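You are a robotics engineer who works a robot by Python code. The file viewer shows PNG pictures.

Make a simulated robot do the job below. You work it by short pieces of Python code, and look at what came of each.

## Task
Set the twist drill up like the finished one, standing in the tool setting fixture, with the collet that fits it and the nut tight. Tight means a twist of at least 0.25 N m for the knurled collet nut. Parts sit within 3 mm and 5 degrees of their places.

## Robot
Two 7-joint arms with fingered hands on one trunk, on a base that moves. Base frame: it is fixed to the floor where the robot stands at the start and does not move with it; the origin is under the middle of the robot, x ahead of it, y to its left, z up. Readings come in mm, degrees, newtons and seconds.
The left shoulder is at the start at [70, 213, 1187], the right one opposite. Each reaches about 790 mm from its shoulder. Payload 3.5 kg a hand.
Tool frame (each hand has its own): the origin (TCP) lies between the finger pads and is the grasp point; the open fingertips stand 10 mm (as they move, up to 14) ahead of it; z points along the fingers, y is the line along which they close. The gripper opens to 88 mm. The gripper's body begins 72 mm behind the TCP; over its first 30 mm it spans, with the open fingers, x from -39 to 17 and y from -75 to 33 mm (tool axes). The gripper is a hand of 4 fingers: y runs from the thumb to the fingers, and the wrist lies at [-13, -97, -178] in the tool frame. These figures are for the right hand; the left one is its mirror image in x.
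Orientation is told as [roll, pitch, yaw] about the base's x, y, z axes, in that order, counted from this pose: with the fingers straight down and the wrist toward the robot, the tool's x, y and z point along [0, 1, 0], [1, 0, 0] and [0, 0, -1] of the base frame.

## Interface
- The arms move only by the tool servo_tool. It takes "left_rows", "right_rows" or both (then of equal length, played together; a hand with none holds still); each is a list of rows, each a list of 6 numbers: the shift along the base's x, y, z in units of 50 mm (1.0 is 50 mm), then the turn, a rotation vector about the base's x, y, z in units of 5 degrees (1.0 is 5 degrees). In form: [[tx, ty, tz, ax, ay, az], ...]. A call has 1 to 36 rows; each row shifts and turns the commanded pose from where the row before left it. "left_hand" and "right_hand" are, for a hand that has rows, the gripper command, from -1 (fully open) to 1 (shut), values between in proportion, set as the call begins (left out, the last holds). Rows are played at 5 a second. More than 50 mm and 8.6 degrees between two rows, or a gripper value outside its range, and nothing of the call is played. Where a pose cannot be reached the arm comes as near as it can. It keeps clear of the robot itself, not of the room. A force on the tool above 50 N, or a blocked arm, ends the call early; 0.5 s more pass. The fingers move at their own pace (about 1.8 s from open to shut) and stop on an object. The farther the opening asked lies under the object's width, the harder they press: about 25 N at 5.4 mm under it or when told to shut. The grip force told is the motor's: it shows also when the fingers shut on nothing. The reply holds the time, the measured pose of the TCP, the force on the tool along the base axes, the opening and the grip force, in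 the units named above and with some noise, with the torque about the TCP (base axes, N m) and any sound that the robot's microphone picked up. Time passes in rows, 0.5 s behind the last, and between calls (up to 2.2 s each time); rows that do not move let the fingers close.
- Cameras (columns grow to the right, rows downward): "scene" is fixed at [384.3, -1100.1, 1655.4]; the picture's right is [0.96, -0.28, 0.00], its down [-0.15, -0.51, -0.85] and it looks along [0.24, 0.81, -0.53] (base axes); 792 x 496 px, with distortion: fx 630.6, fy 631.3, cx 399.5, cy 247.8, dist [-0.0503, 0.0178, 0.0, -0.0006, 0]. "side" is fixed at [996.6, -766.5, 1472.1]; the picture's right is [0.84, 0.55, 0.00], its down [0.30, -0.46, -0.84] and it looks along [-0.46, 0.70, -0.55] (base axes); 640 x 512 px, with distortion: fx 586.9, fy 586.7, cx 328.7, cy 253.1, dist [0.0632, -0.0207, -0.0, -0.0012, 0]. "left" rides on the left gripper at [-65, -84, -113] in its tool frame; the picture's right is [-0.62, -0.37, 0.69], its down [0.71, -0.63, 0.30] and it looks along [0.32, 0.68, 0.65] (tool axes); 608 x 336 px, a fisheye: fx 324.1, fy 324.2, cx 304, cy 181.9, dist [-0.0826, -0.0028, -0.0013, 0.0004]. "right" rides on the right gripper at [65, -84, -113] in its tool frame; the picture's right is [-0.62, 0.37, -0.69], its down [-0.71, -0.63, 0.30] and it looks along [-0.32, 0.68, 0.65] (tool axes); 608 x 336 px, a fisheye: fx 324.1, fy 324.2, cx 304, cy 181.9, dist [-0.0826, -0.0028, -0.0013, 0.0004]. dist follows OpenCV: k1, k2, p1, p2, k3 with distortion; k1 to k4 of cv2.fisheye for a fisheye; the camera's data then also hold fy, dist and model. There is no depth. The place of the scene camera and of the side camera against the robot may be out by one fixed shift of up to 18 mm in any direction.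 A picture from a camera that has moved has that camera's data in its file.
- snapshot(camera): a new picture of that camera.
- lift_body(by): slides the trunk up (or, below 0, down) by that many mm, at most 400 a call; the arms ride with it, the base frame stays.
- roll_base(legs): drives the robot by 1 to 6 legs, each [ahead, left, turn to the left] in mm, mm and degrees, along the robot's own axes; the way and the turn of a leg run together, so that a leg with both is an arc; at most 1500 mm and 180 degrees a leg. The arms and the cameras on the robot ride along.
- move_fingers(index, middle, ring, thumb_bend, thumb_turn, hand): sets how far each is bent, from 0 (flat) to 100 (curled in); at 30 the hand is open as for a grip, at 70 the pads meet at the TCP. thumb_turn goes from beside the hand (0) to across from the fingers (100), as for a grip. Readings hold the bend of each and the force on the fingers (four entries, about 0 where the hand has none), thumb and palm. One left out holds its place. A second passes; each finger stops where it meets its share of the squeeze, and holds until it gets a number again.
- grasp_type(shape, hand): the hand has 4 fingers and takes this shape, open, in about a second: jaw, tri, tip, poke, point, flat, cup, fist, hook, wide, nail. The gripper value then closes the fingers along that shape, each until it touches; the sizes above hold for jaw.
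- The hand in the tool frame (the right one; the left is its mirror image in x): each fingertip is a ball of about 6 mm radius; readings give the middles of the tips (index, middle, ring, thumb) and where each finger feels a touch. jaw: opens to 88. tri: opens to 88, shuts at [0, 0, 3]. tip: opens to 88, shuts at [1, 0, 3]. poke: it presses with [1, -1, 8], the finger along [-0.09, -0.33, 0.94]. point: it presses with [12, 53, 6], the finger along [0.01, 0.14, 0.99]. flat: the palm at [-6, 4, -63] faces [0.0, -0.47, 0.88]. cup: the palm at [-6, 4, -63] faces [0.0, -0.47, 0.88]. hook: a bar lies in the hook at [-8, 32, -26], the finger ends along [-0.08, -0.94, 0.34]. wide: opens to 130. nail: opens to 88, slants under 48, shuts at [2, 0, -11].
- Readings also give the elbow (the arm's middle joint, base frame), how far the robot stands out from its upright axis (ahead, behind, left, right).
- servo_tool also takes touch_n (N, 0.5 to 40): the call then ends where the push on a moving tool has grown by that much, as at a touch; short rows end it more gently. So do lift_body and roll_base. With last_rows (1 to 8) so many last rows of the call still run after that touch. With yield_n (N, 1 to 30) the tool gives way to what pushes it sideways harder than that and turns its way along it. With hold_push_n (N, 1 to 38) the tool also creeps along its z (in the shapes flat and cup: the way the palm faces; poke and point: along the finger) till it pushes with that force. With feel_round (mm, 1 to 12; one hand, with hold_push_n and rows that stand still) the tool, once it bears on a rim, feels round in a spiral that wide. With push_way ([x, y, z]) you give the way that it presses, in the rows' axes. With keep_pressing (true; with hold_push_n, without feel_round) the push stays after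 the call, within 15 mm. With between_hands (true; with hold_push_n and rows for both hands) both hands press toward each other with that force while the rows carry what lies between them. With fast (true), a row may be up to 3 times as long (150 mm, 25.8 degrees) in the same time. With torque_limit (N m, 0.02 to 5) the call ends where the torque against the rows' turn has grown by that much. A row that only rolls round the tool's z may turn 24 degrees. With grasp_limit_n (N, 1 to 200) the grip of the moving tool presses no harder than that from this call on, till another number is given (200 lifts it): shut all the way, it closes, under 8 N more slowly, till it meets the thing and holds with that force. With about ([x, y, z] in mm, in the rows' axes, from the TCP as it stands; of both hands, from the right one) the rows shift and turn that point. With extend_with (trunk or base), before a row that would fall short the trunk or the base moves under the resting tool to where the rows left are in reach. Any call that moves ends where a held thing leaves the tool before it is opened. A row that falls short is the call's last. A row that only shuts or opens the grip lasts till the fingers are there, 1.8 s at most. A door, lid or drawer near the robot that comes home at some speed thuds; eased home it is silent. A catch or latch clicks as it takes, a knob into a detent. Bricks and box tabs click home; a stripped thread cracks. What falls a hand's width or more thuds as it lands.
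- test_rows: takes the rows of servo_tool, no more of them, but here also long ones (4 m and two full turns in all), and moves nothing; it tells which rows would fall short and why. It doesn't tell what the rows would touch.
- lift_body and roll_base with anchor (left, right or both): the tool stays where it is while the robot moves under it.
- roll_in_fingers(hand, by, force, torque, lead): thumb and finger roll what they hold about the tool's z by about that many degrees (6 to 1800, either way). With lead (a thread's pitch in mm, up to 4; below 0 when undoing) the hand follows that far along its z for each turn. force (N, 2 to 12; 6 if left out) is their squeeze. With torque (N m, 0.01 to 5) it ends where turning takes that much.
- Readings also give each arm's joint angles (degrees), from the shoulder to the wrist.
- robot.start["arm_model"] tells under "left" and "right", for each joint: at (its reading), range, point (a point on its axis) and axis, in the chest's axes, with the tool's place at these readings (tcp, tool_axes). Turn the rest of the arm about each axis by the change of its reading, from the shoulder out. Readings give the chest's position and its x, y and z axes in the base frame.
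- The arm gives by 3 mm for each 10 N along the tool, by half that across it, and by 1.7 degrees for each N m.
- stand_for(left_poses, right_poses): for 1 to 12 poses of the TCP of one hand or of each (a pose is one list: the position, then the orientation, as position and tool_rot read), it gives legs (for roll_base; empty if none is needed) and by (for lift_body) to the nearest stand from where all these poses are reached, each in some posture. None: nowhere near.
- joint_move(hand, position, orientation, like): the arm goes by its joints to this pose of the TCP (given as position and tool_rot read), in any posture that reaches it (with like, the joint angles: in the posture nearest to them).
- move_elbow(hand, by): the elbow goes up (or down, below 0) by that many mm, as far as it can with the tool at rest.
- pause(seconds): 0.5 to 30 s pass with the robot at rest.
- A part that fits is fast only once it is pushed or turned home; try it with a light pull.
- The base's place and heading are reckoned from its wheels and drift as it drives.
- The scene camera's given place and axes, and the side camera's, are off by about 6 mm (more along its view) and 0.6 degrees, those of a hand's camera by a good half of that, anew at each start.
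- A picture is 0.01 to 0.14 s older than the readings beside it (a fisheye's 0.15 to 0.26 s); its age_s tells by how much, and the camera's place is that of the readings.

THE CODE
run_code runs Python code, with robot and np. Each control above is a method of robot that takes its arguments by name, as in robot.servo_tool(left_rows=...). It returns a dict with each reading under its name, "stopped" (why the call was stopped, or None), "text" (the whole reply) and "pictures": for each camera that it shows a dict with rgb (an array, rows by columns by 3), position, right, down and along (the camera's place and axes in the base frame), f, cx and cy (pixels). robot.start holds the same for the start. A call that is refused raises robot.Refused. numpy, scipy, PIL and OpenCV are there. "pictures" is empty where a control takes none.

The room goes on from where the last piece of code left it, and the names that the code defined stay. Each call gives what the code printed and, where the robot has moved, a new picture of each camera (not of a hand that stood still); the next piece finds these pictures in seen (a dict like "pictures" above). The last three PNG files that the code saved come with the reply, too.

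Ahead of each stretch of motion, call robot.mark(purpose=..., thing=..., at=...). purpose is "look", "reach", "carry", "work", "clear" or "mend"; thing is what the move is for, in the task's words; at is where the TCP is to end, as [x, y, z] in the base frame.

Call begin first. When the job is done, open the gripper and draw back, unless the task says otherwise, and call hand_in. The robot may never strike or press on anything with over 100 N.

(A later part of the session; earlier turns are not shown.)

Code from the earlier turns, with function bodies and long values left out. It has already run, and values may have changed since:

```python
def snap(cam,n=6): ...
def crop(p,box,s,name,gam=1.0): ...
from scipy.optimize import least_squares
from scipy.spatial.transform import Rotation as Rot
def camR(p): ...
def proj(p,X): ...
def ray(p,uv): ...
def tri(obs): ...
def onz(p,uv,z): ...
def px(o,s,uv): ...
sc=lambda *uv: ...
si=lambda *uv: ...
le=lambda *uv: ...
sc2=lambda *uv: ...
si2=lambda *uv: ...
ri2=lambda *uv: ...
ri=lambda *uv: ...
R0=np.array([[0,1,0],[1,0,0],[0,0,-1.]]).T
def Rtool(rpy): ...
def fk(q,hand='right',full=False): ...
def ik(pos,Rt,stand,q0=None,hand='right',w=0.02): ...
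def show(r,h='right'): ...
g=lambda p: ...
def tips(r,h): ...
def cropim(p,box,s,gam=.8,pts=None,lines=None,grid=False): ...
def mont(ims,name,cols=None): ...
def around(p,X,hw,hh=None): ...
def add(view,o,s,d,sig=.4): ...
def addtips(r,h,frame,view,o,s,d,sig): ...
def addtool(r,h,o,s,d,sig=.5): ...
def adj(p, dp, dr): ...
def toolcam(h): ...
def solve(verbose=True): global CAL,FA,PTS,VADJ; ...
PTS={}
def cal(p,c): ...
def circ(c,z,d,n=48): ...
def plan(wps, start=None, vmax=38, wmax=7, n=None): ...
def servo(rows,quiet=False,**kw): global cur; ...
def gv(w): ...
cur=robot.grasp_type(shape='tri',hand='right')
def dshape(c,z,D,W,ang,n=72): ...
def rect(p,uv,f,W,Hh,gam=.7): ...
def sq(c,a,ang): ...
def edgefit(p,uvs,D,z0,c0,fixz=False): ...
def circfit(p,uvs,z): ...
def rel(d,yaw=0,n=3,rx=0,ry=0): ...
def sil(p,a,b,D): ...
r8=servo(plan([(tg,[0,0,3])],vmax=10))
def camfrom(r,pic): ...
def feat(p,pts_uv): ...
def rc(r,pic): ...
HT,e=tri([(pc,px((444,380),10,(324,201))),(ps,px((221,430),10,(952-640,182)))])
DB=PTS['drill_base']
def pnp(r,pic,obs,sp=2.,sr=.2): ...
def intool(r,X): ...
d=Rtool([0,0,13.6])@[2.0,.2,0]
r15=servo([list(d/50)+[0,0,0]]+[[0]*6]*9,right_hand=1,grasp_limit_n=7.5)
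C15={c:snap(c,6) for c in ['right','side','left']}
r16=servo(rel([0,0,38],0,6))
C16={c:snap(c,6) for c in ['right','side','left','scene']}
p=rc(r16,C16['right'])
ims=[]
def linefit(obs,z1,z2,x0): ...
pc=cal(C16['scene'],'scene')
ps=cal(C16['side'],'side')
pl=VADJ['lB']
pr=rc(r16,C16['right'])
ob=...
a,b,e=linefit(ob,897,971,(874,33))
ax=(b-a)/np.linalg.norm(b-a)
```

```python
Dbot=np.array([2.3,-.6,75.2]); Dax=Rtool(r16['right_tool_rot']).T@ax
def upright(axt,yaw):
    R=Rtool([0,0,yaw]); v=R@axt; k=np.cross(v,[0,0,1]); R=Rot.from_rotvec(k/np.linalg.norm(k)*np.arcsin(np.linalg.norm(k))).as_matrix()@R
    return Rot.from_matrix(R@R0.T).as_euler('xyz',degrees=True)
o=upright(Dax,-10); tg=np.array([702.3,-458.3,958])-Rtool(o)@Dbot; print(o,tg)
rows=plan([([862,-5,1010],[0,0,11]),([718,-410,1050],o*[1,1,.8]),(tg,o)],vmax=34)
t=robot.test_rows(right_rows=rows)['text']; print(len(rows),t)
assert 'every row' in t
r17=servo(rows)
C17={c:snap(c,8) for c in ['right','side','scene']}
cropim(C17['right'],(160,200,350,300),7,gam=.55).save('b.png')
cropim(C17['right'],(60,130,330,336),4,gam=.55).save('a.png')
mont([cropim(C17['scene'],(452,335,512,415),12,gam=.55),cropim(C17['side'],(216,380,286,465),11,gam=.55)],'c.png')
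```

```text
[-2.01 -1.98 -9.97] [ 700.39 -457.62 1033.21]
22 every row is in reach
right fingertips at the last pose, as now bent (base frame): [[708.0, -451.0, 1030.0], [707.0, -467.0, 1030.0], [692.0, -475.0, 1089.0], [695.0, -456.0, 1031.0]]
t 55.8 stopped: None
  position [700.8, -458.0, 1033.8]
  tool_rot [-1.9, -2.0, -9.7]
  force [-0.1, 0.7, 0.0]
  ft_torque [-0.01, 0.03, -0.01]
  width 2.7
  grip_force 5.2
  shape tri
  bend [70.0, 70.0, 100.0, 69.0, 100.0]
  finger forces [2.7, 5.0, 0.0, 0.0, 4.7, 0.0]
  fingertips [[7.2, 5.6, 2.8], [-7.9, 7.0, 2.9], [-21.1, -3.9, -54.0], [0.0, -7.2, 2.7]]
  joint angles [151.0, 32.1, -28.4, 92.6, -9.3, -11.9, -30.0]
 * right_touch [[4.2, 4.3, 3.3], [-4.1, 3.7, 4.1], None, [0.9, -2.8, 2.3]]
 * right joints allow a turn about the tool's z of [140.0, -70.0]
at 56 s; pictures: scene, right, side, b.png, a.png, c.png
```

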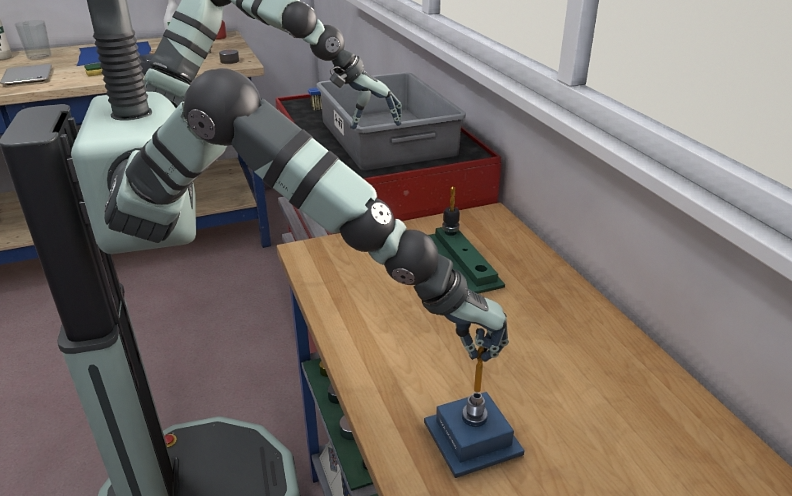

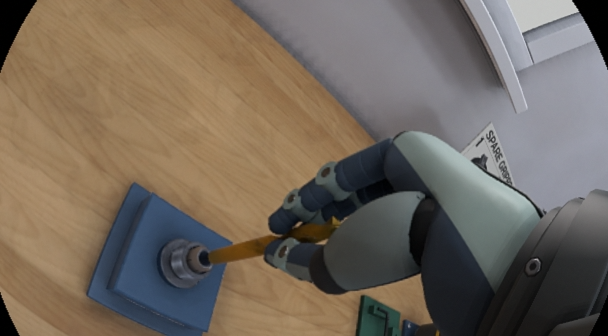

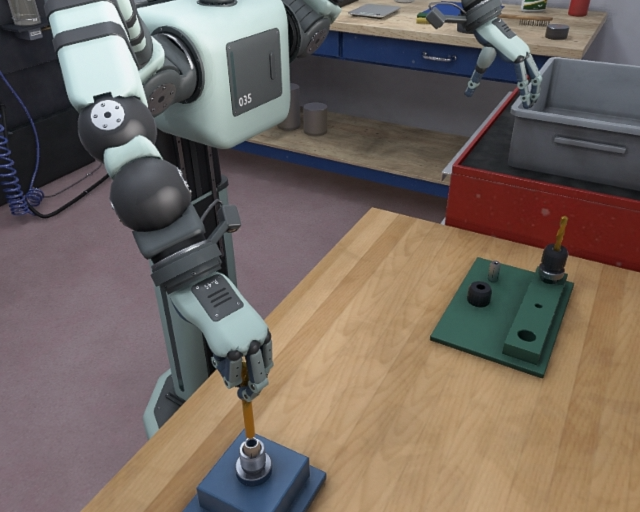

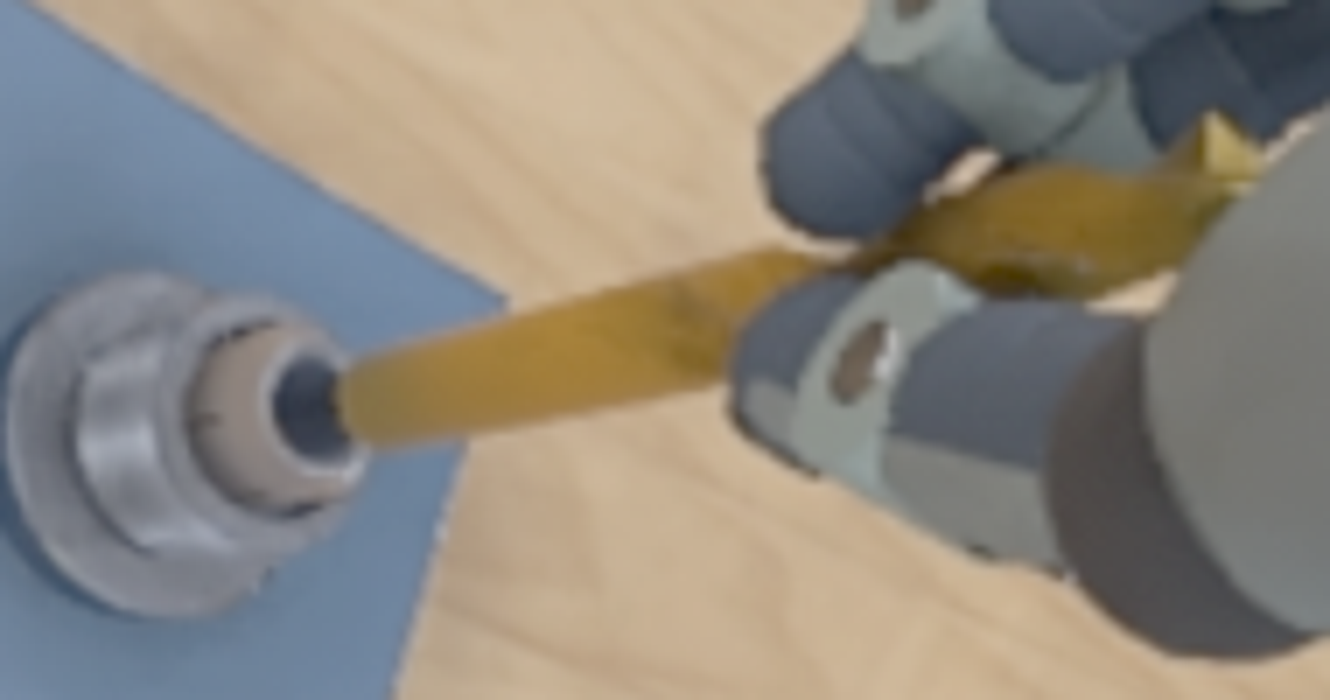

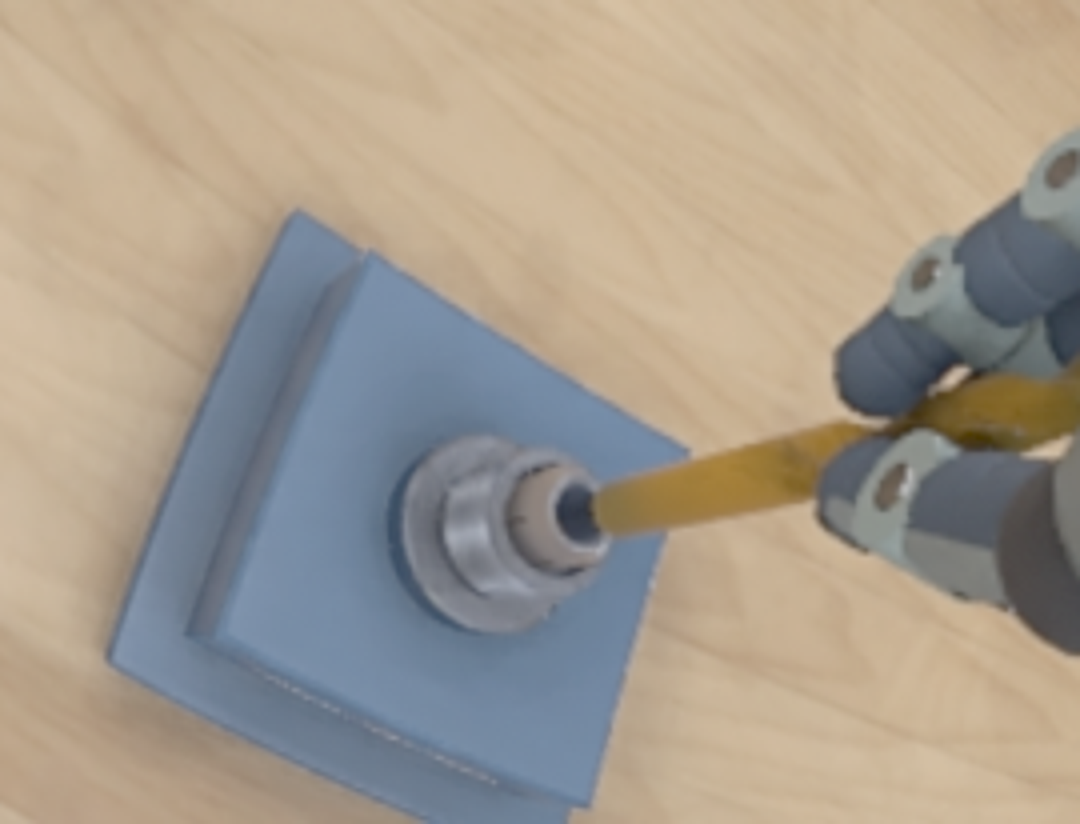

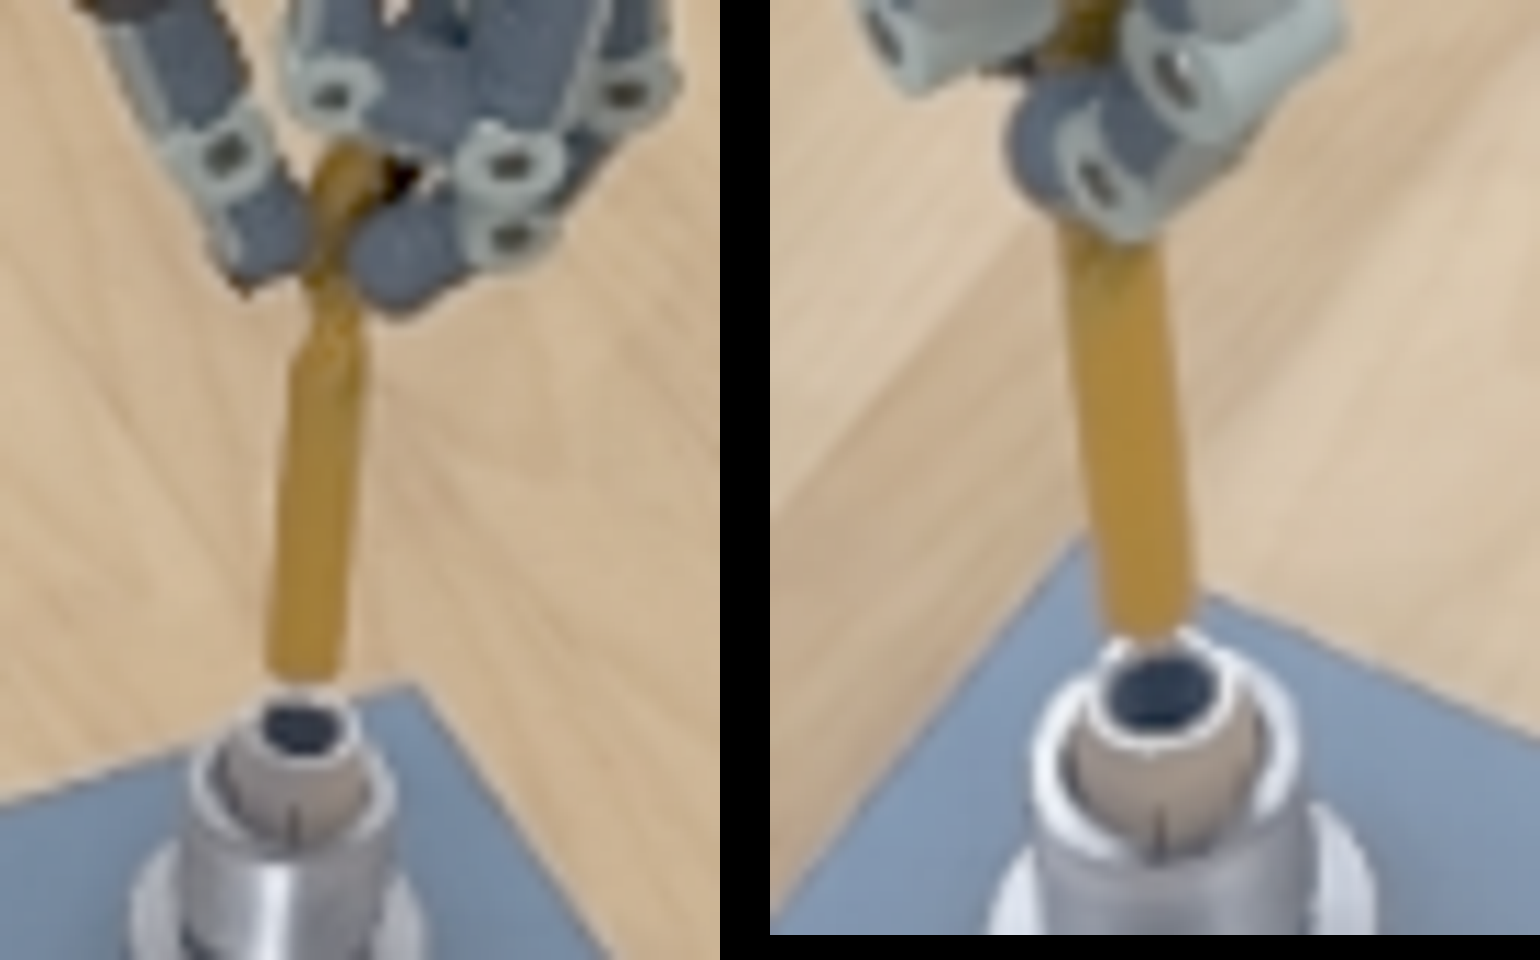

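```python
def relaxis(views,z0,z1,z2):
    # views: (cam, uv of target centre at z0, [uvs on the held axis]); held axis offsets at z1, z2 against the target's vertical
    def f(x):
        out=[]
        for p,uc,us in views:
            c=onz(p,uc,z0); a=np.r_[c[:2]+x[:2],z1]; b=np.r_[c[:2]+x[2:],z2]
            n=np.cross(a-p['position'],b-p['position']); n/=np.linalg.norm(n); D=np.linalg.norm(a-p['position'])
            out+=[ray(p,u)@n*D for u in us]
        return out
    s=least_squares(f,np.zeros(4)); return s.x,s.fun.round(2)
pc=cal(C17['scene'],'scene'); ps=cal(C17['side'],'side'); pr=rc(r17,C17['right'])
V=[(pc,px((452,335),12,(301,729)),[px((452,335),12,u) for u in[(304,660),(330,380)]]),
   (ps,px((216,380),11,(391,692)),[px((216,380),11,u) for u in[(378,600),(343,250)]]),
   (pr,px((160,200),7,(316,408)),[px((160,200),7,u) for u in[(380,402),(700,325)]])]
print(relaxis(V,950,959,1030), onz(pr,V[2][1],950))
print(tri([(pc,px((452,335),12,(304,660))),(ps,px((216,380),11,(379,612)))]),tri([(pc,V[0][1]),(ps,V[1][1])]))
```

```text
(array([-0.62, -0.14, -0.85,  0.52]), array([0.01, 0.01, 0.23, 0.3 , 0.23, 0.26])) [ 702.72 -458.14  950.  ]
(array([ 701.66, -459.91,  960.87]), [array([0. , 0.1]), array([ 0. , -0.1])]) (array([ 702.03, -459.97,  949.02]), [array([-0.1, -0.1]), array([-0. ,  0.2])])
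at 56 s; pictures: none, as the robot has not moved
```

```python
rows=[[.5/50,.1/50,-3/50,0,0,0],[0,0,-4/50,0,0,0]]+[[0,0,-2/50,0,0,0]]*4+[[0,0,-4/50,0,0,0]]*8+[[0,0,-2/50,0,0,0]]*6
r18=servo(rows,touch_n=3)
C18={c:snap(c,5) for c in ['right','side','scene']}
cropim(C18['right'],(180,190,370,300),7,gam=.55).save('b.png')
mont([cropim(C18['scene'],(452,345,512,425),12,gam=.55),cropim(C18['side'],(216,390,286,475),11,gam=.55)],'c.png')
```

```text
t 60.4 stopped: stopped in row 20 (right hand): the force on the tool changed by as much as was asked; the commanded pose now lies on the row's line, as far along as the tool got
  position [702.5, -457.0, 978.4]
  tool_rot [-1.9, -2.0, -9.7]
  force [-0.2, 0.0, 1.0]
  ft_torque [-0.01, 0.02, 0.01]
  width 2.9
  grip_force 6.2
  shape tri
  bend [70.0, 69.0, 100.0, 68.0, 100.0]
  finger forces [3.1, 5.5, 0.0, 0.0, 5.1, 0.1]
  fingertips [[7.2, 5.6, 2.8], [-7.9, 7.0, 2.9], [-22.5, -3.8, -54.8], [-0.3, -6.8, 2.4]]
  joint angles [143.3, 35.6, -25.9, 92.0, -11.0, -5.4, -31.5]
 * right_touch [[3.8, 3.4, 3.2], [-4.8, 5.4, 4.4], None, [-0.7, -2.8, 2.1]]
 * right joints allow a turn about the tool's z of [140.0, -90.0]
 * stopped in row 20 (right hand) the force on the tool changed by as much as was asked; the commanded pose now lies on the row's line, as far along as the tool got
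at 60 s; pictures: scene, right, side, b.png, c.png
```

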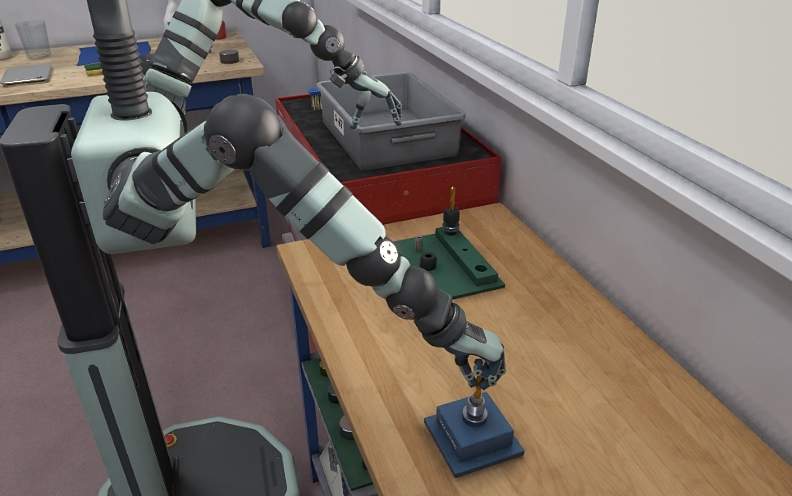

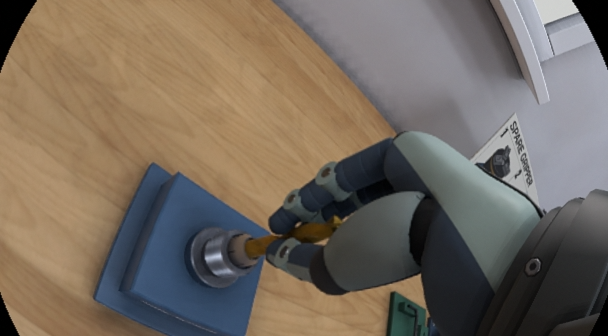

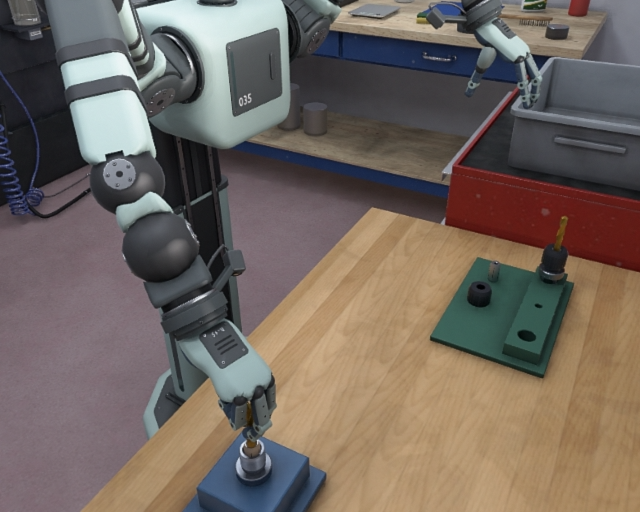

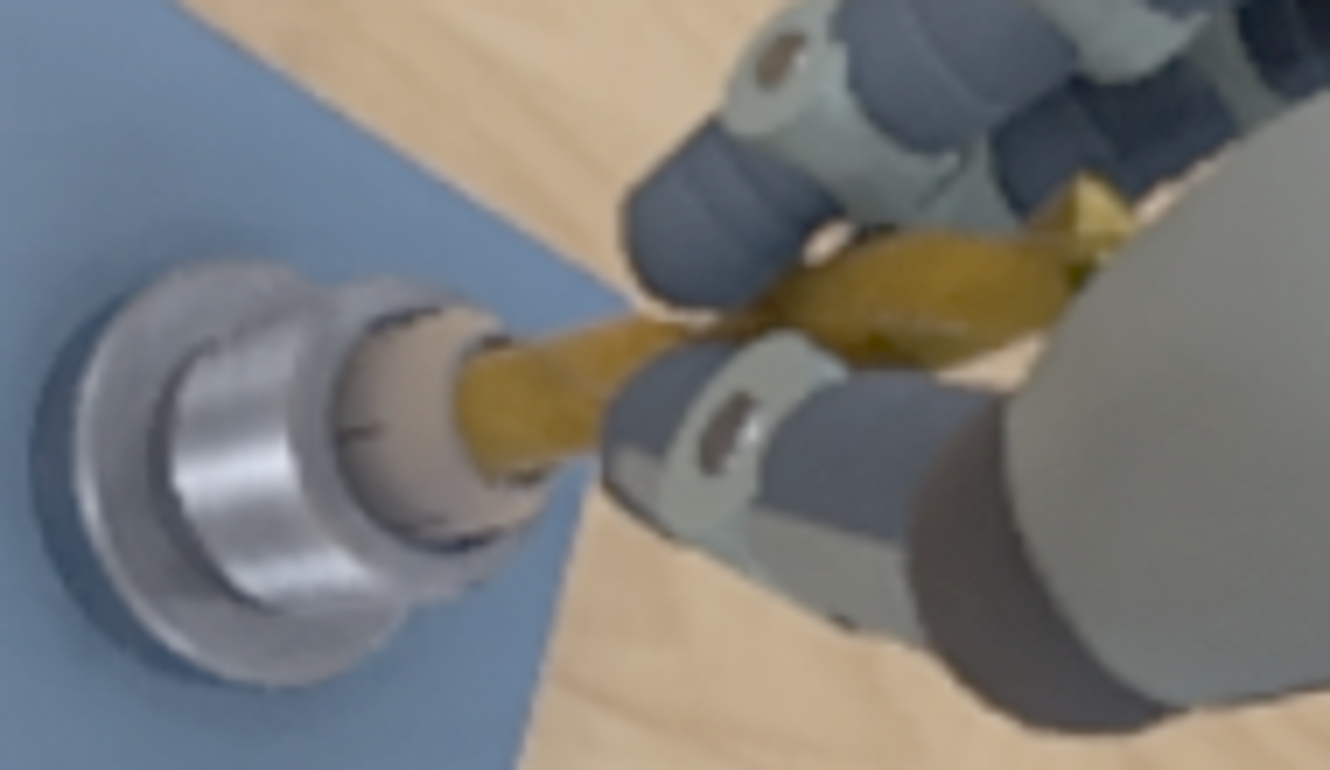

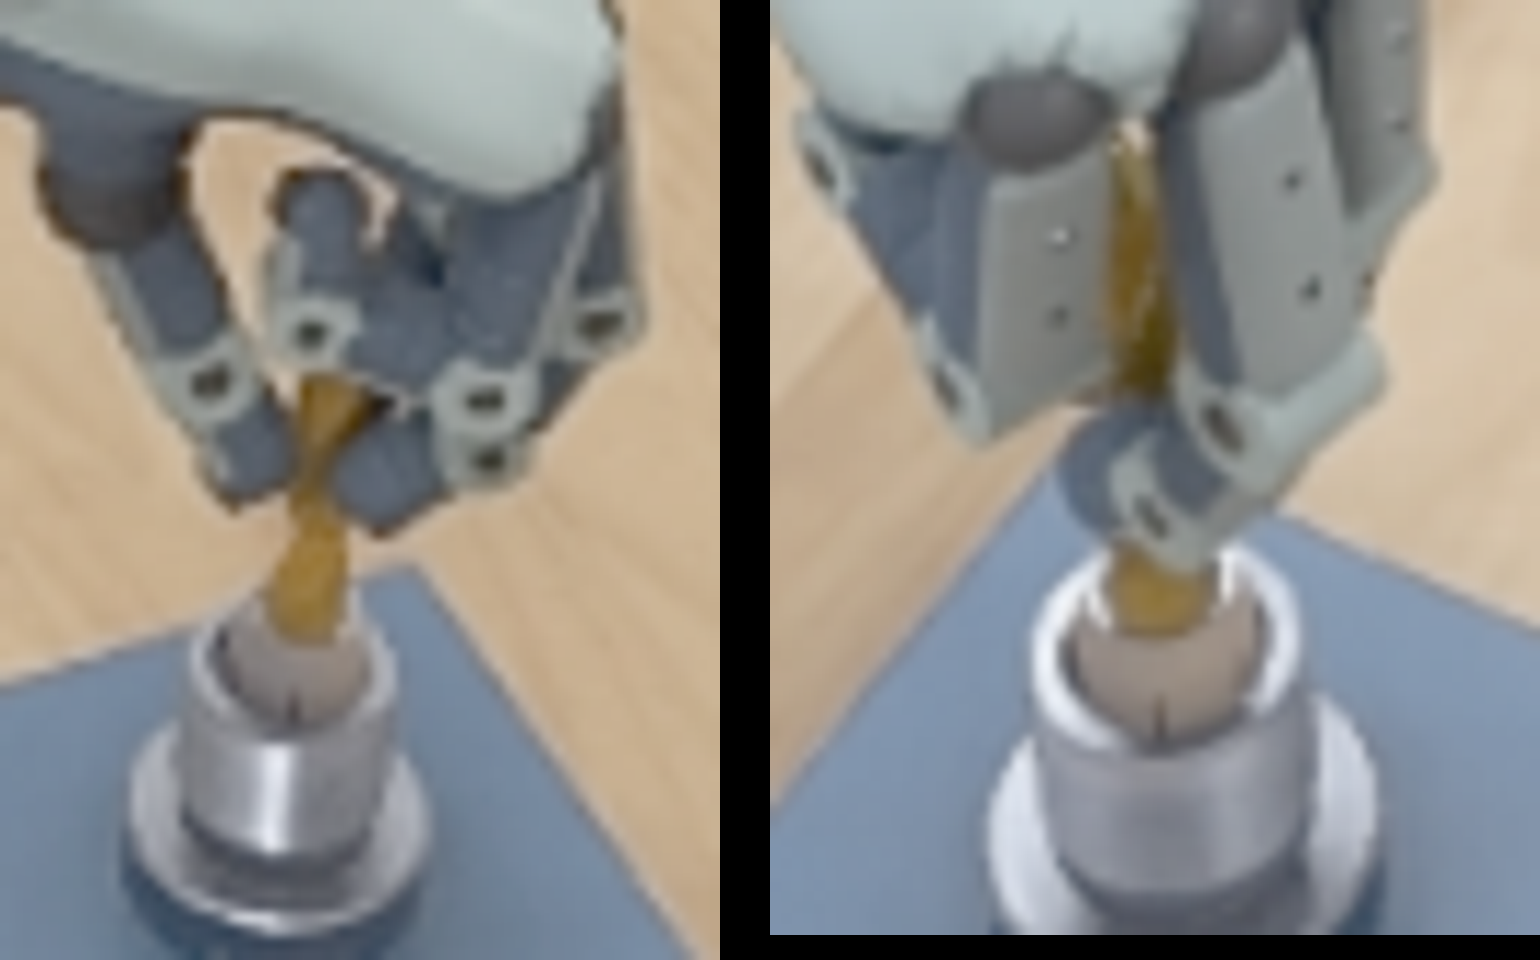

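```python
stand=(*cur['chest position'][:2],0.1,cur['chest position'][2]); print(stand)
q,e,ea=ik((702,-458,940),Rtool([25,0,0]),stand,cur['right_joint angles']); q00=q
for sgn in(1,-1):
    q=q00
    for y in range(0,121,15):
        q,e,ea=ik((702,-458,940),Rtool([25,0,sgn*y]),stand,q); print(sgn*y,q.round(0),round(e,1),round(ea,1), 'elbow',(fk(q,full=True)[3]+[stand[0],stand[1],stand[3]]).round(0))
for y in(-20,0,20):
    q,e,ea=ik((783,21,876),Rtool([25,0,y]),stand,r8['right_joint angles']); print('nut',y,q.round(0),round(e,1),round(ea,1))
```

```text
(183.7, 52.3, 0.1, 1186.4)
0 [123.  59.  -4.  61. -26. -40. -30.] 0.0 0.0 elbow [ 392. -414. 1244.]
15 [104.  60.  18.  42. -26. -61. -38.] 0.0 0.0 elbow [ 409. -411. 1198.]
30 [ 83.  50.  47.  12.  -1. -88. -69.] 1.7 0.5 elbow [ 454. -371. 1142.]
45 [ 84.  48.  42.  11.  -0. -93. -79.] 15.9 4.5 elbow [ 461. -365. 1145.]
60 [ 86.  45.  36.  11.  -0. -98. -90.] 28.1 7.8 elbow [ 468. -358. 1149.]
75 [  88.   42.   28.   11.   -0. -102. -102.] 37.7 10.3 elbow [ 477. -348. 1152.]
90 [  89.   38.   19.   11.   -0. -106. -115.] 43.8 11.9 elbow [ 487. -336. 1155.]
105 [  89.   34.   10.   11.   -0. -109. -129.] 45.8 12.4 elbow [ 496. -323. 1156.]
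120 [  89.   30.   -0.   11.   -0. -110. -144.] 43.6 11.9 elbow [ 505. -309. 1155.]
0 [123.  59.  -4.  61. -26. -40. -30.] 0.0 0.0 elbow [ 392. -414. 1244.]
-15 [135.  57. -13.  76. -17. -23. -25.] 0.0 0.0 elbow [ 379. -413. 1275.]
-30 [142.  56. -16.  87.  -9.  -7. -17.] 0.0 0.0 elbow [ 371. -408. 1296.]
-45 [144.  53. -15.  94.   1.   6.  -4.] 0.0 0.0 elbow [ 374. -400. 1309.]
-60 [142.  49.  -9.  99.  14.  16.  13.] 0.0 0.0 elbow [ 389. -387. 1318.]
-75 [137.  44.  -2.  99.  29.  20.  35.] 0.0 0.0 elbow [ 415. -366. 1322.]
-90 [131.  38.   4.  96.  44.  16.  55.] 0.0 0.0 elbow [ 447. -340. 1318.]
-105 [124.  32.  10.  89.  55.   7.  71.] 0.0 0.0 elbow [ 475. -313. 1306.]
-120 [118.  27.  13.  78.  64.  -5.  80.] 0.0 0.0 elbow [ 499. -289. 1286.]
nut -20 [113.  -6.  21.  89.  17.  19.  35.] 0.0 0.0
nut 0 [112.  -1.  15.  85.  -5.  12.  11.] 0.0 0.0
nut 20 [107.   3.  12.  75. -20.  -4.  -7.] 0.0 0.0
at 60 s; pictures: none, as the robot has not moved
```

```python
NT=PTS['nut_top']; ON=[25,0,0]
G=np.array([0,.8,3.])   # grip centre in the tool frame
tgN=np.r_[NT[:2],NT[2]-15]-Rtool(ON)@G; print(tgN)
p0=np.array(cur['right_position']); o0=cur['right_tool_rot']
rows=plan([(p0+[0,0,25],o0),(p0+[0,0,55],[0,-1,-9]),([722,-385,1035],[5,0,-7]),([780,-30,960],[23,0,0]),(tgN+[0,0,38],ON)])
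t=robot.test_rows(right_rows=rows+[[0,0,-.76,0,0,0]])['text']; print(len(rows),t)
assert 'every row' in t
robot.mark(purpose='clear',thing='twist drill',at=list(p0+[0,0,55]))
servo([[0]*6],right_hand=gv(30),quiet=True); print(cur['right_width'],cur['right_position'],cur['right_force'])
robot.mark(purpose='reach',thing='collet nut',at=list(tgN))
r19=servo(rows,right_hand=gv(58))
C19={c:snap(c,6) for c in ['right','side','scene','left']}
p=rc(r19,C19['right'])
cropim(p,(170,170,370,336),6,gam=.55,lines=[circ(NT,NT[2],32),circ(NT,NT[2],14)],pts=list(tips(r19,'right'))).save('b.png')
mont([cropim(C19['scene'],(452,345,512,425),12,gam=.55),cropim(C19['side'],(216,390,286,475),11,gam=.55)],'c.png')
```

```text
[782.49  20.08 876.12]
21 every row is in reach
right fingertips at the last pose, as now bent (base frame): [[788.0, 27.0, 876.0], [789.0, 13.0, 870.0], [779.0, -24.0, 917.0], [775.0, 20.0, 874.0]]
29.1 [702.3, -456.9, 978.1] [0.0, -0.1, 0.8]
t 67.4 stopped: None
  position [781.9, 19.1, 914.5]
  tool_rot [24.5, 0.1, -0.1]
  force [-0.4, -0.3, 0.2]
  ft_torque [-0.01, 0.0, 0.05]
  width 57.4
  grip_force 0.0
  shape tri
  bend [44.0, 44.0, 95.0, 44.0, 99.0]
  finger forces [0.0, 0.0, 0.0, 0.0, 0.1, 0.0]
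  fingertips [[8.5, 34.4, 2.9], [-7.5, 35.2, 2.3], [-21.3, -7.0, -46.6], [0.5, -35.9, 3.5]]
  joint angles [118.7, 1.5, 17.7, 90.7, -2.2, 10.8, 10.3]
 * right joints allow a turn about the tool's z of [90.0, -80.0]
at 67 s; pictures: scene, right, side, b.png, c.png
```

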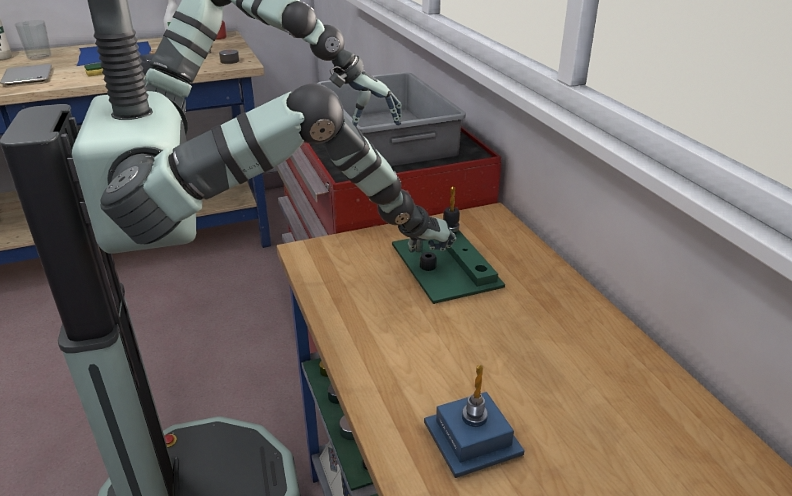

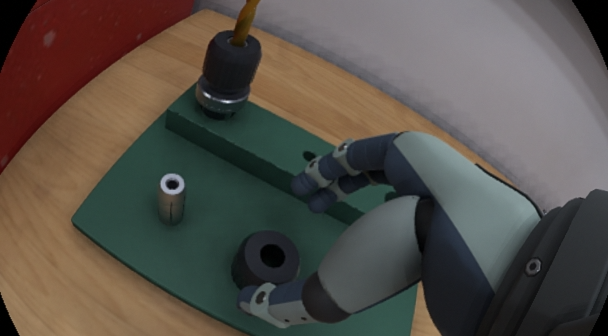

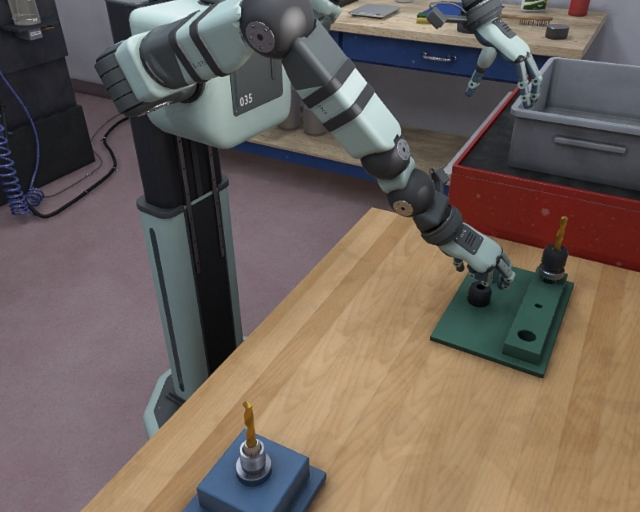

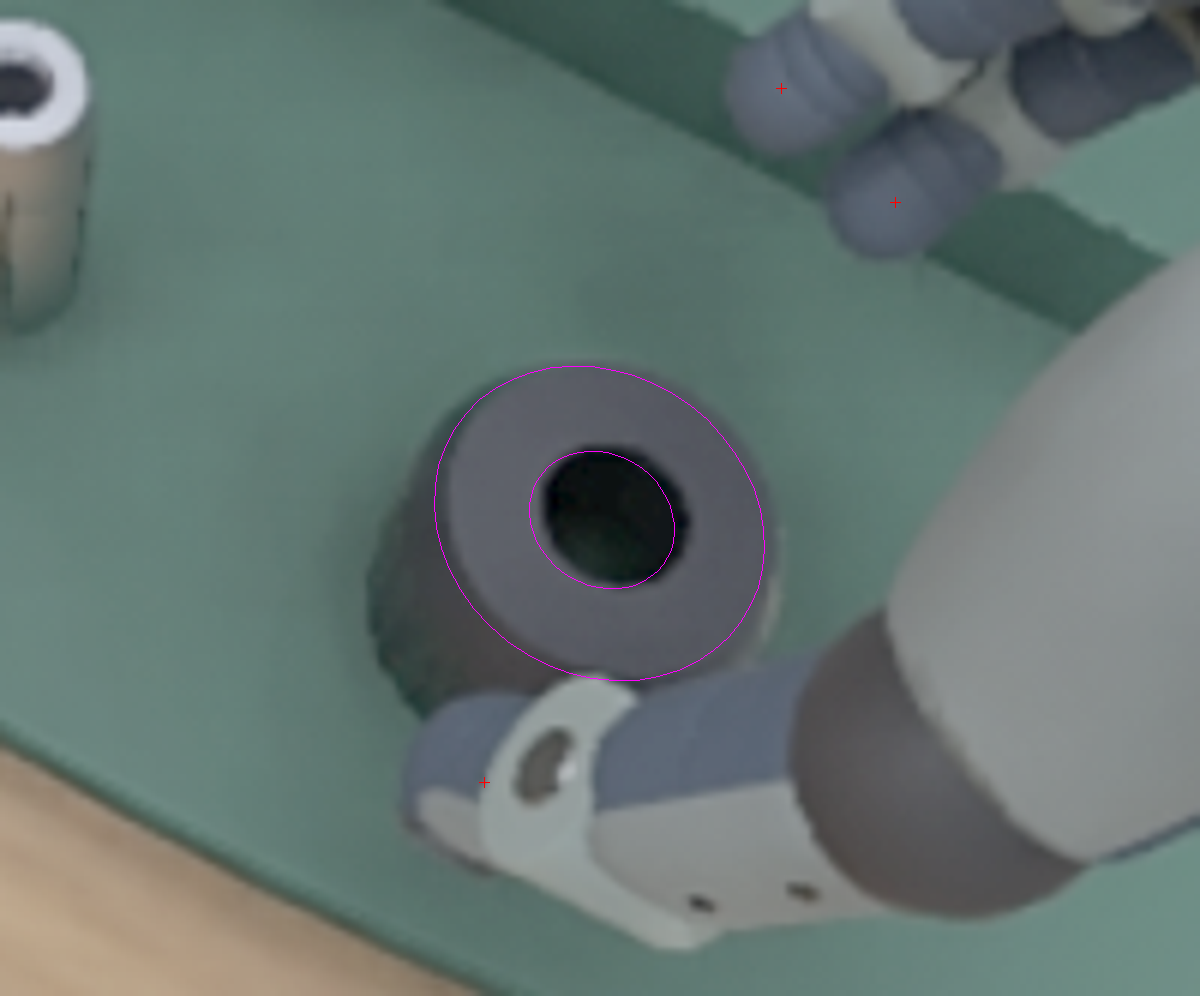

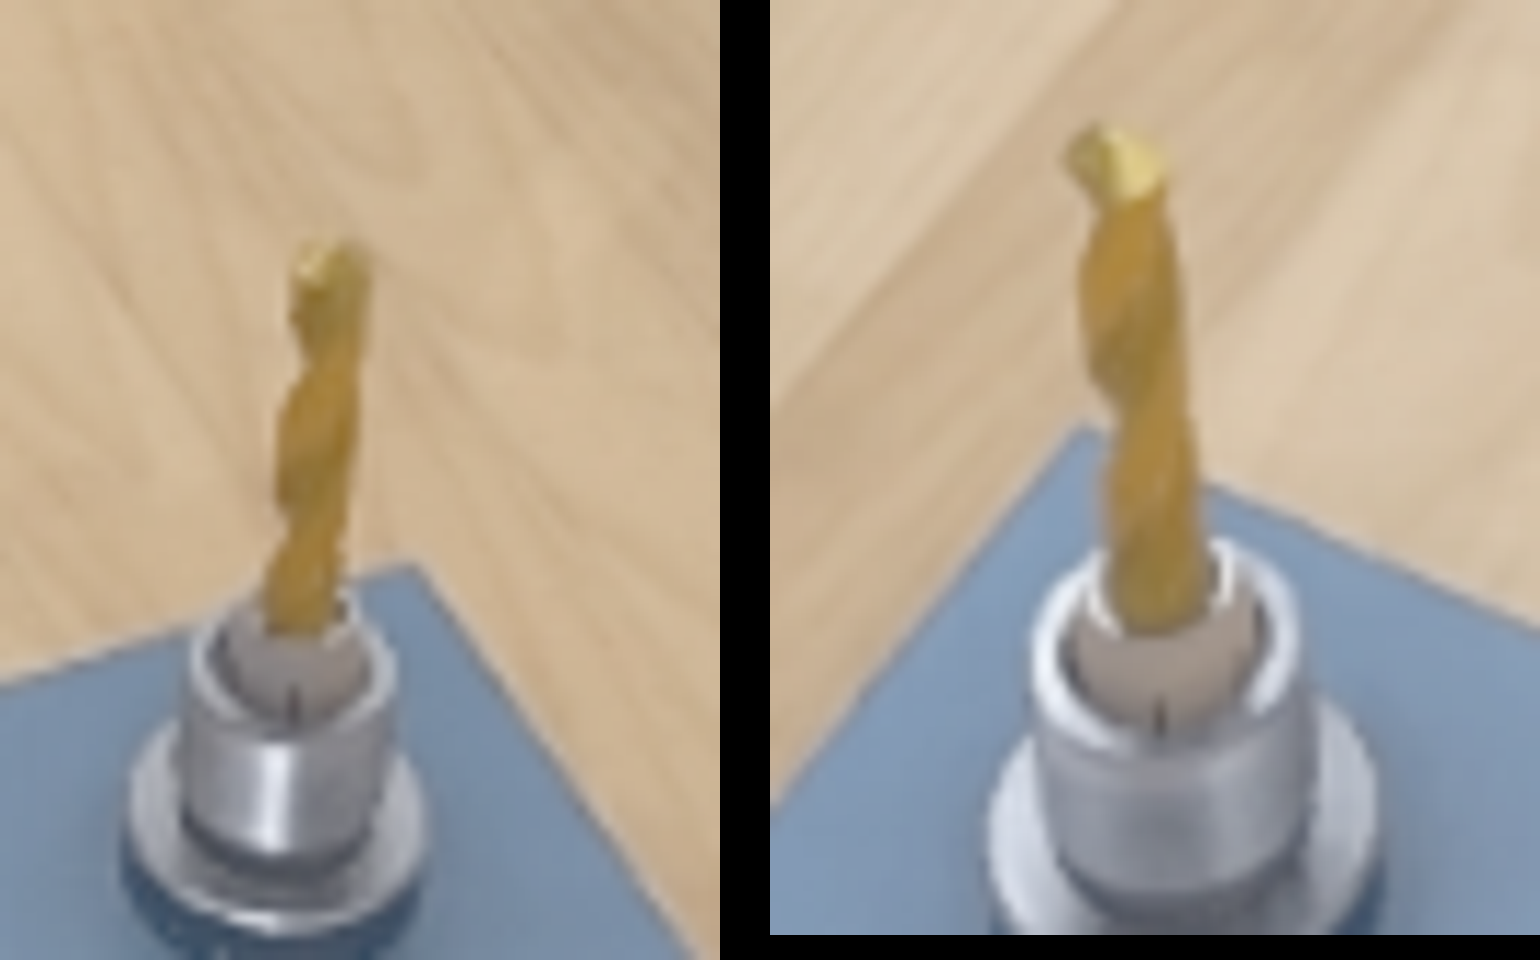

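```python
pc=cal(C19['scene'],'scene'); ps=cal(C19['side'],'side')
TIP,e=tri([(pc,px((452,345),12,(330,243))),(ps,px((216,390),11,(343,130)))]); print('tip',TIP,e,TIP-HT,'finished',PTS['fin_tip'][2]-PTS['holder_top'][2])
p=rc(r19,C19['right']); n=onz(p,px((170,170),6,(615,515)),NT[2]); print(n,NT)
tg=np.r_[n[:2],NT[2]-15]-Rtool(ON)@G; d=tg-np.array(cur['right_position']); print(d)
r20=servo(rel([d[0],d[1],-12],0,2,rx=.4)+rel([0,0,d[2]+12],0,3))
C20={c:snap(c,4) for c in ['right','side','left']}
p=rc(r20,C20['right'])
cropim(p,(190,150,390,316),6,gam=.55,lines=[circ(NT,NT[2],32),circ(NT,NT[2],14)],pts=list(tips(r20,'right'))).save('b.png')
```

```text
tip [ 701.25 -459.12 1011.1 ] [array([-0.1, -0.1]), array([-0.1,  0.2])] [-0.5   0.49 71.54] finished 70.90727510003649
[784.36  20.54 888.4 ] [783.29  21.35 888.4 ]
[  1.66   0.18 -38.38]
t 68.8 stopped: None
  position [783.1, 17.6, 874.6]
  tool_rot [24.9, -0.1, 0.1]
  force [0.5, -0.5, 0.1]
  ft_torque [0.01, -0.02, -0.08]
  width 57.4
  grip_force 0.0
  shape tri
  bend [44.0, 44.0, 95.0, 44.0, 99.0]
  finger forces [0.1, 0.0, 0.1, 0.0, 0.0, 0.0]
  fingertips [[8.5, 34.4, 2.9], [-7.5, 35.2, 2.3], [-21.3, -7.0, -46.6], [0.5, -35.9, 3.5]]
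  joint angles [112.1, 1.1, 16.7, 86.9, -4.1, 13.4, 8.7]
 * right joints allow a turn about the tool's z of [90.0, -70.0]
at 69 s; pictures: scene, right, side, b.png
```

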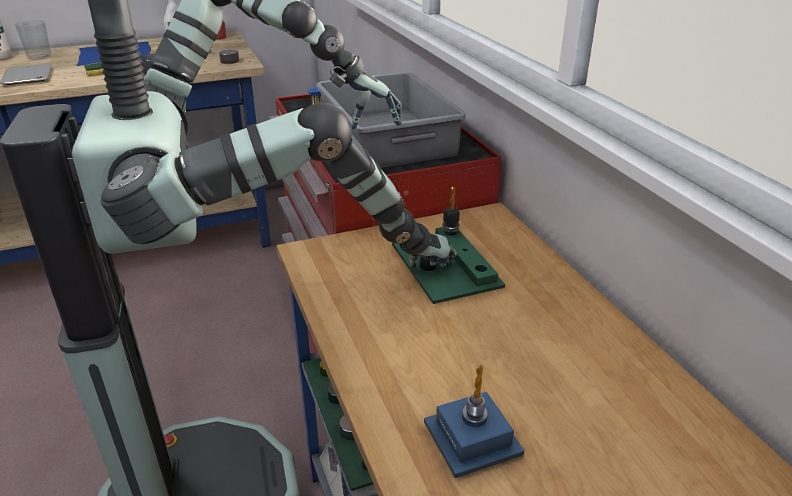

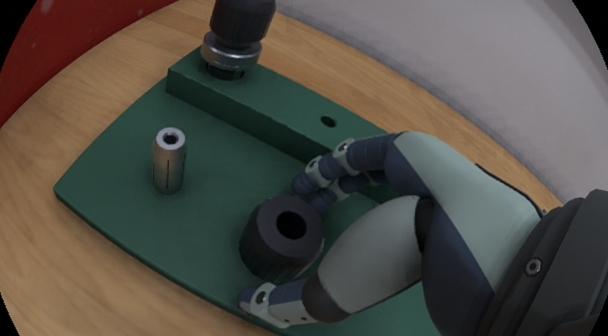

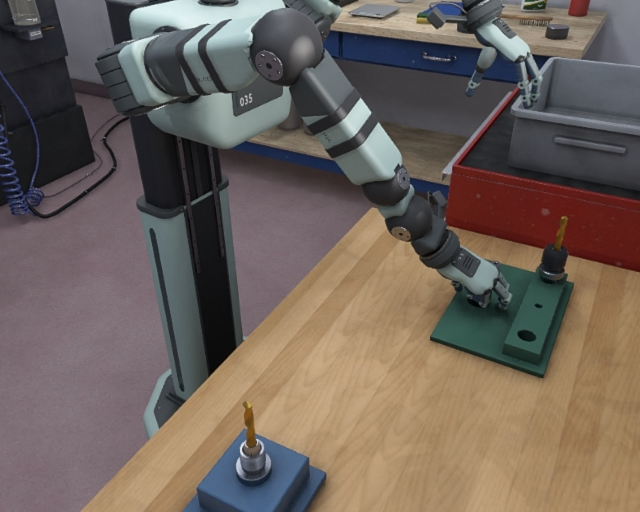

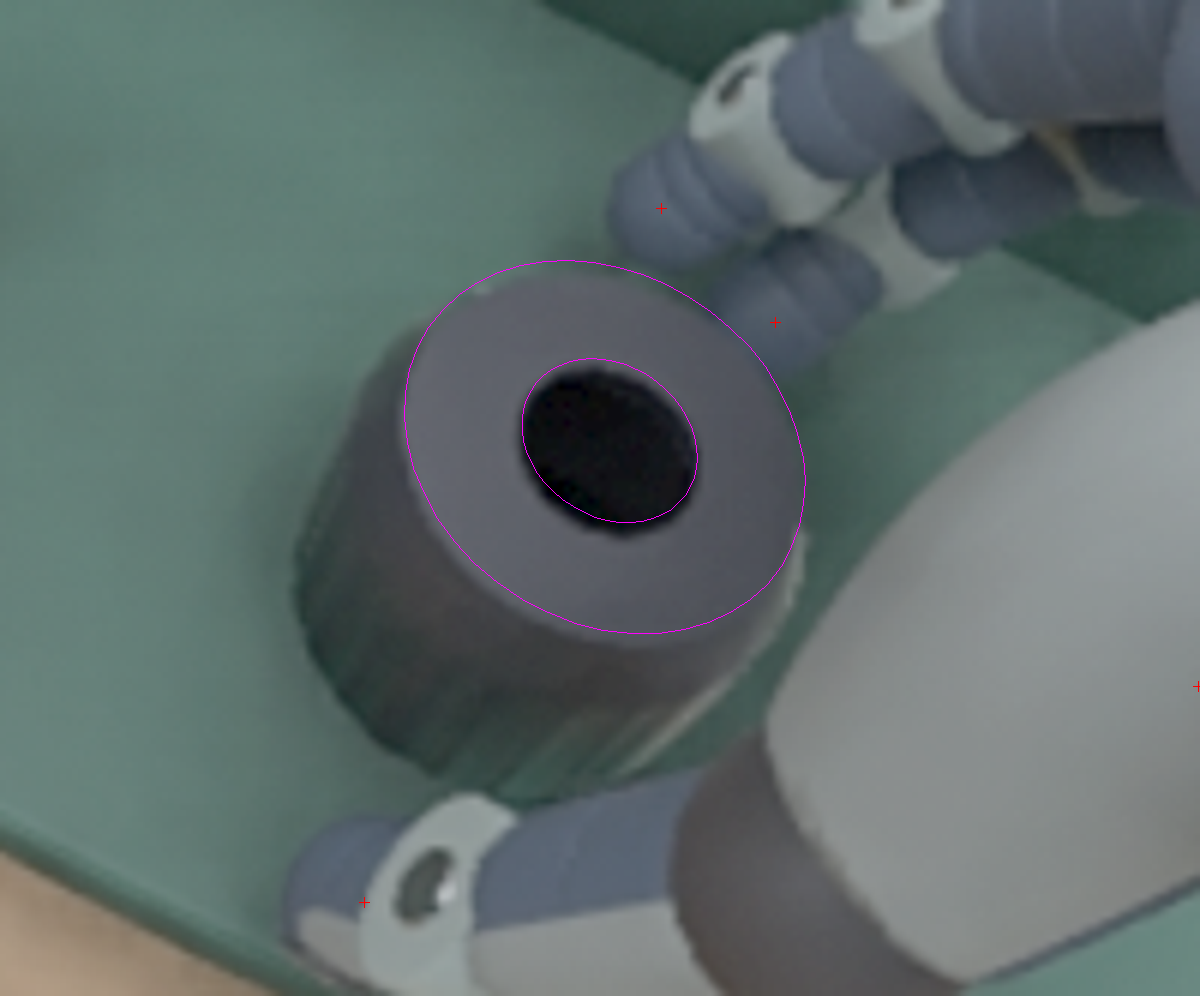

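```python
p=rc(r20,C20['right'])
mont([cropim(p,(150,120,190,160),10,gam=.55,pts=[PTS['cB_top']]),cropim(p,(40,170,80,210),10,gam=.55,pts=[PTS['T1']]),cropim(p,(150,50,190,90),10,gam=.55,pts=[PTS['B1']]),cropim(p,(308,100,348,140),10,gam=.55,pts=[DB])],'a.png',2)
```

```text
at 69 s; pictures: a.png
```

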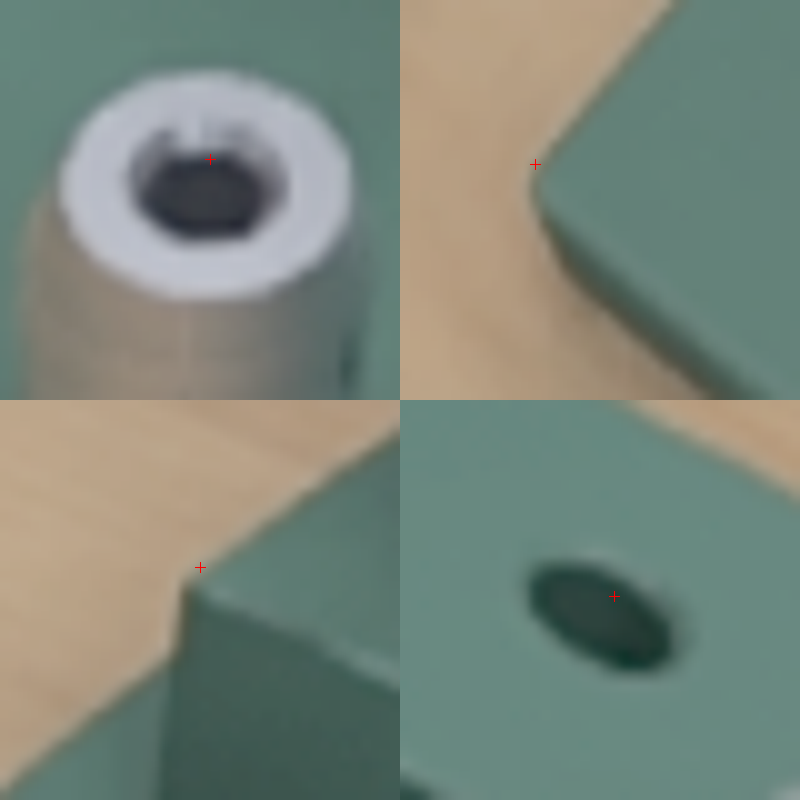

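```python
obs=[(PTS['cB_top'],px((150,120),10,(207,184))),(PTS['T1'],px((40,170),10,(130,187))),(PTS['B1'],px((150,50),10,(185,182))),(DB,px((308,100),10,(205,212))),(NT,px((190,150),6,(608,453)))]
q=pnp(r20,C20['right'],obs); print(q['right_position'],intool(q,NT-[0,0,15]))
d=np.r_[NT[:2],NT[2]-15]-Rtool(ON)@G-q['right_position']; print(d); d[2]=0
r21=servo([list(d/50)+[0,0,0]]+[[0]*6]*6,right_hand=1,grasp_limit_n=12)
C21={c:snap(c,4) for c in ['right','side','left']}
p=rc(r21,C21['right'])
cropim(p,(190,150,390,316),6,gam=.55,lines=[circ(NT,NT[2],32),circ(NT,NT[2],14)],pts=list(tips(r21,'right'))).save('b.png')
```

```text
pnp [ 0.76  0.3   0.7  -0.03 -0.04 -0.14] [-0.5 -0.   0.1 -0.   0.6  0.1  0.2 -0.1 -0.1 -0. ]
[783.86  17.9  875.3 ] [ 2.33 -0.58  3.18]
[-1.37  2.18  0.81]
t 70.6 stopped: None
  position [781.0, 21.6, 874.5]
  tool_rot [24.9, -0.1, 0.0]
  force [0.6, 1.2, 0.8]
  ft_torque [-0.01, 0.01, -0.01]
  width 31.1
  grip_force 11.9
  shape tri
  bend [57.0, 57.0, 98.0, 55.0, 100.0]
  finger forces [4.9, 5.8, 0.0, 0.0, 10.8, 0.0]
  fingertips [[7.1, 19.3, 2.6], [-7.7, 21.3, 3.0], [-21.2, -5.3, -50.3], [-0.4, -22.7, 2.6]]
  joint angles [112.2, 0.9, 17.0, 87.1, -3.8, 13.6, 9.0]
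 * left_mean force [0.04, -0.01, 0.04]
 * right_mean force [0.33, -0.06, -0.03]
 * right_touch [[5.7, 17.1, 2.4], [-6.2, 16.6, 3.5], None, [-0.3, -19.1, 2.1]]
 * right joints allow a turn about the tool's z of [90.0, -70.0]
at 71 s; pictures: scene, right, side, b.png
```

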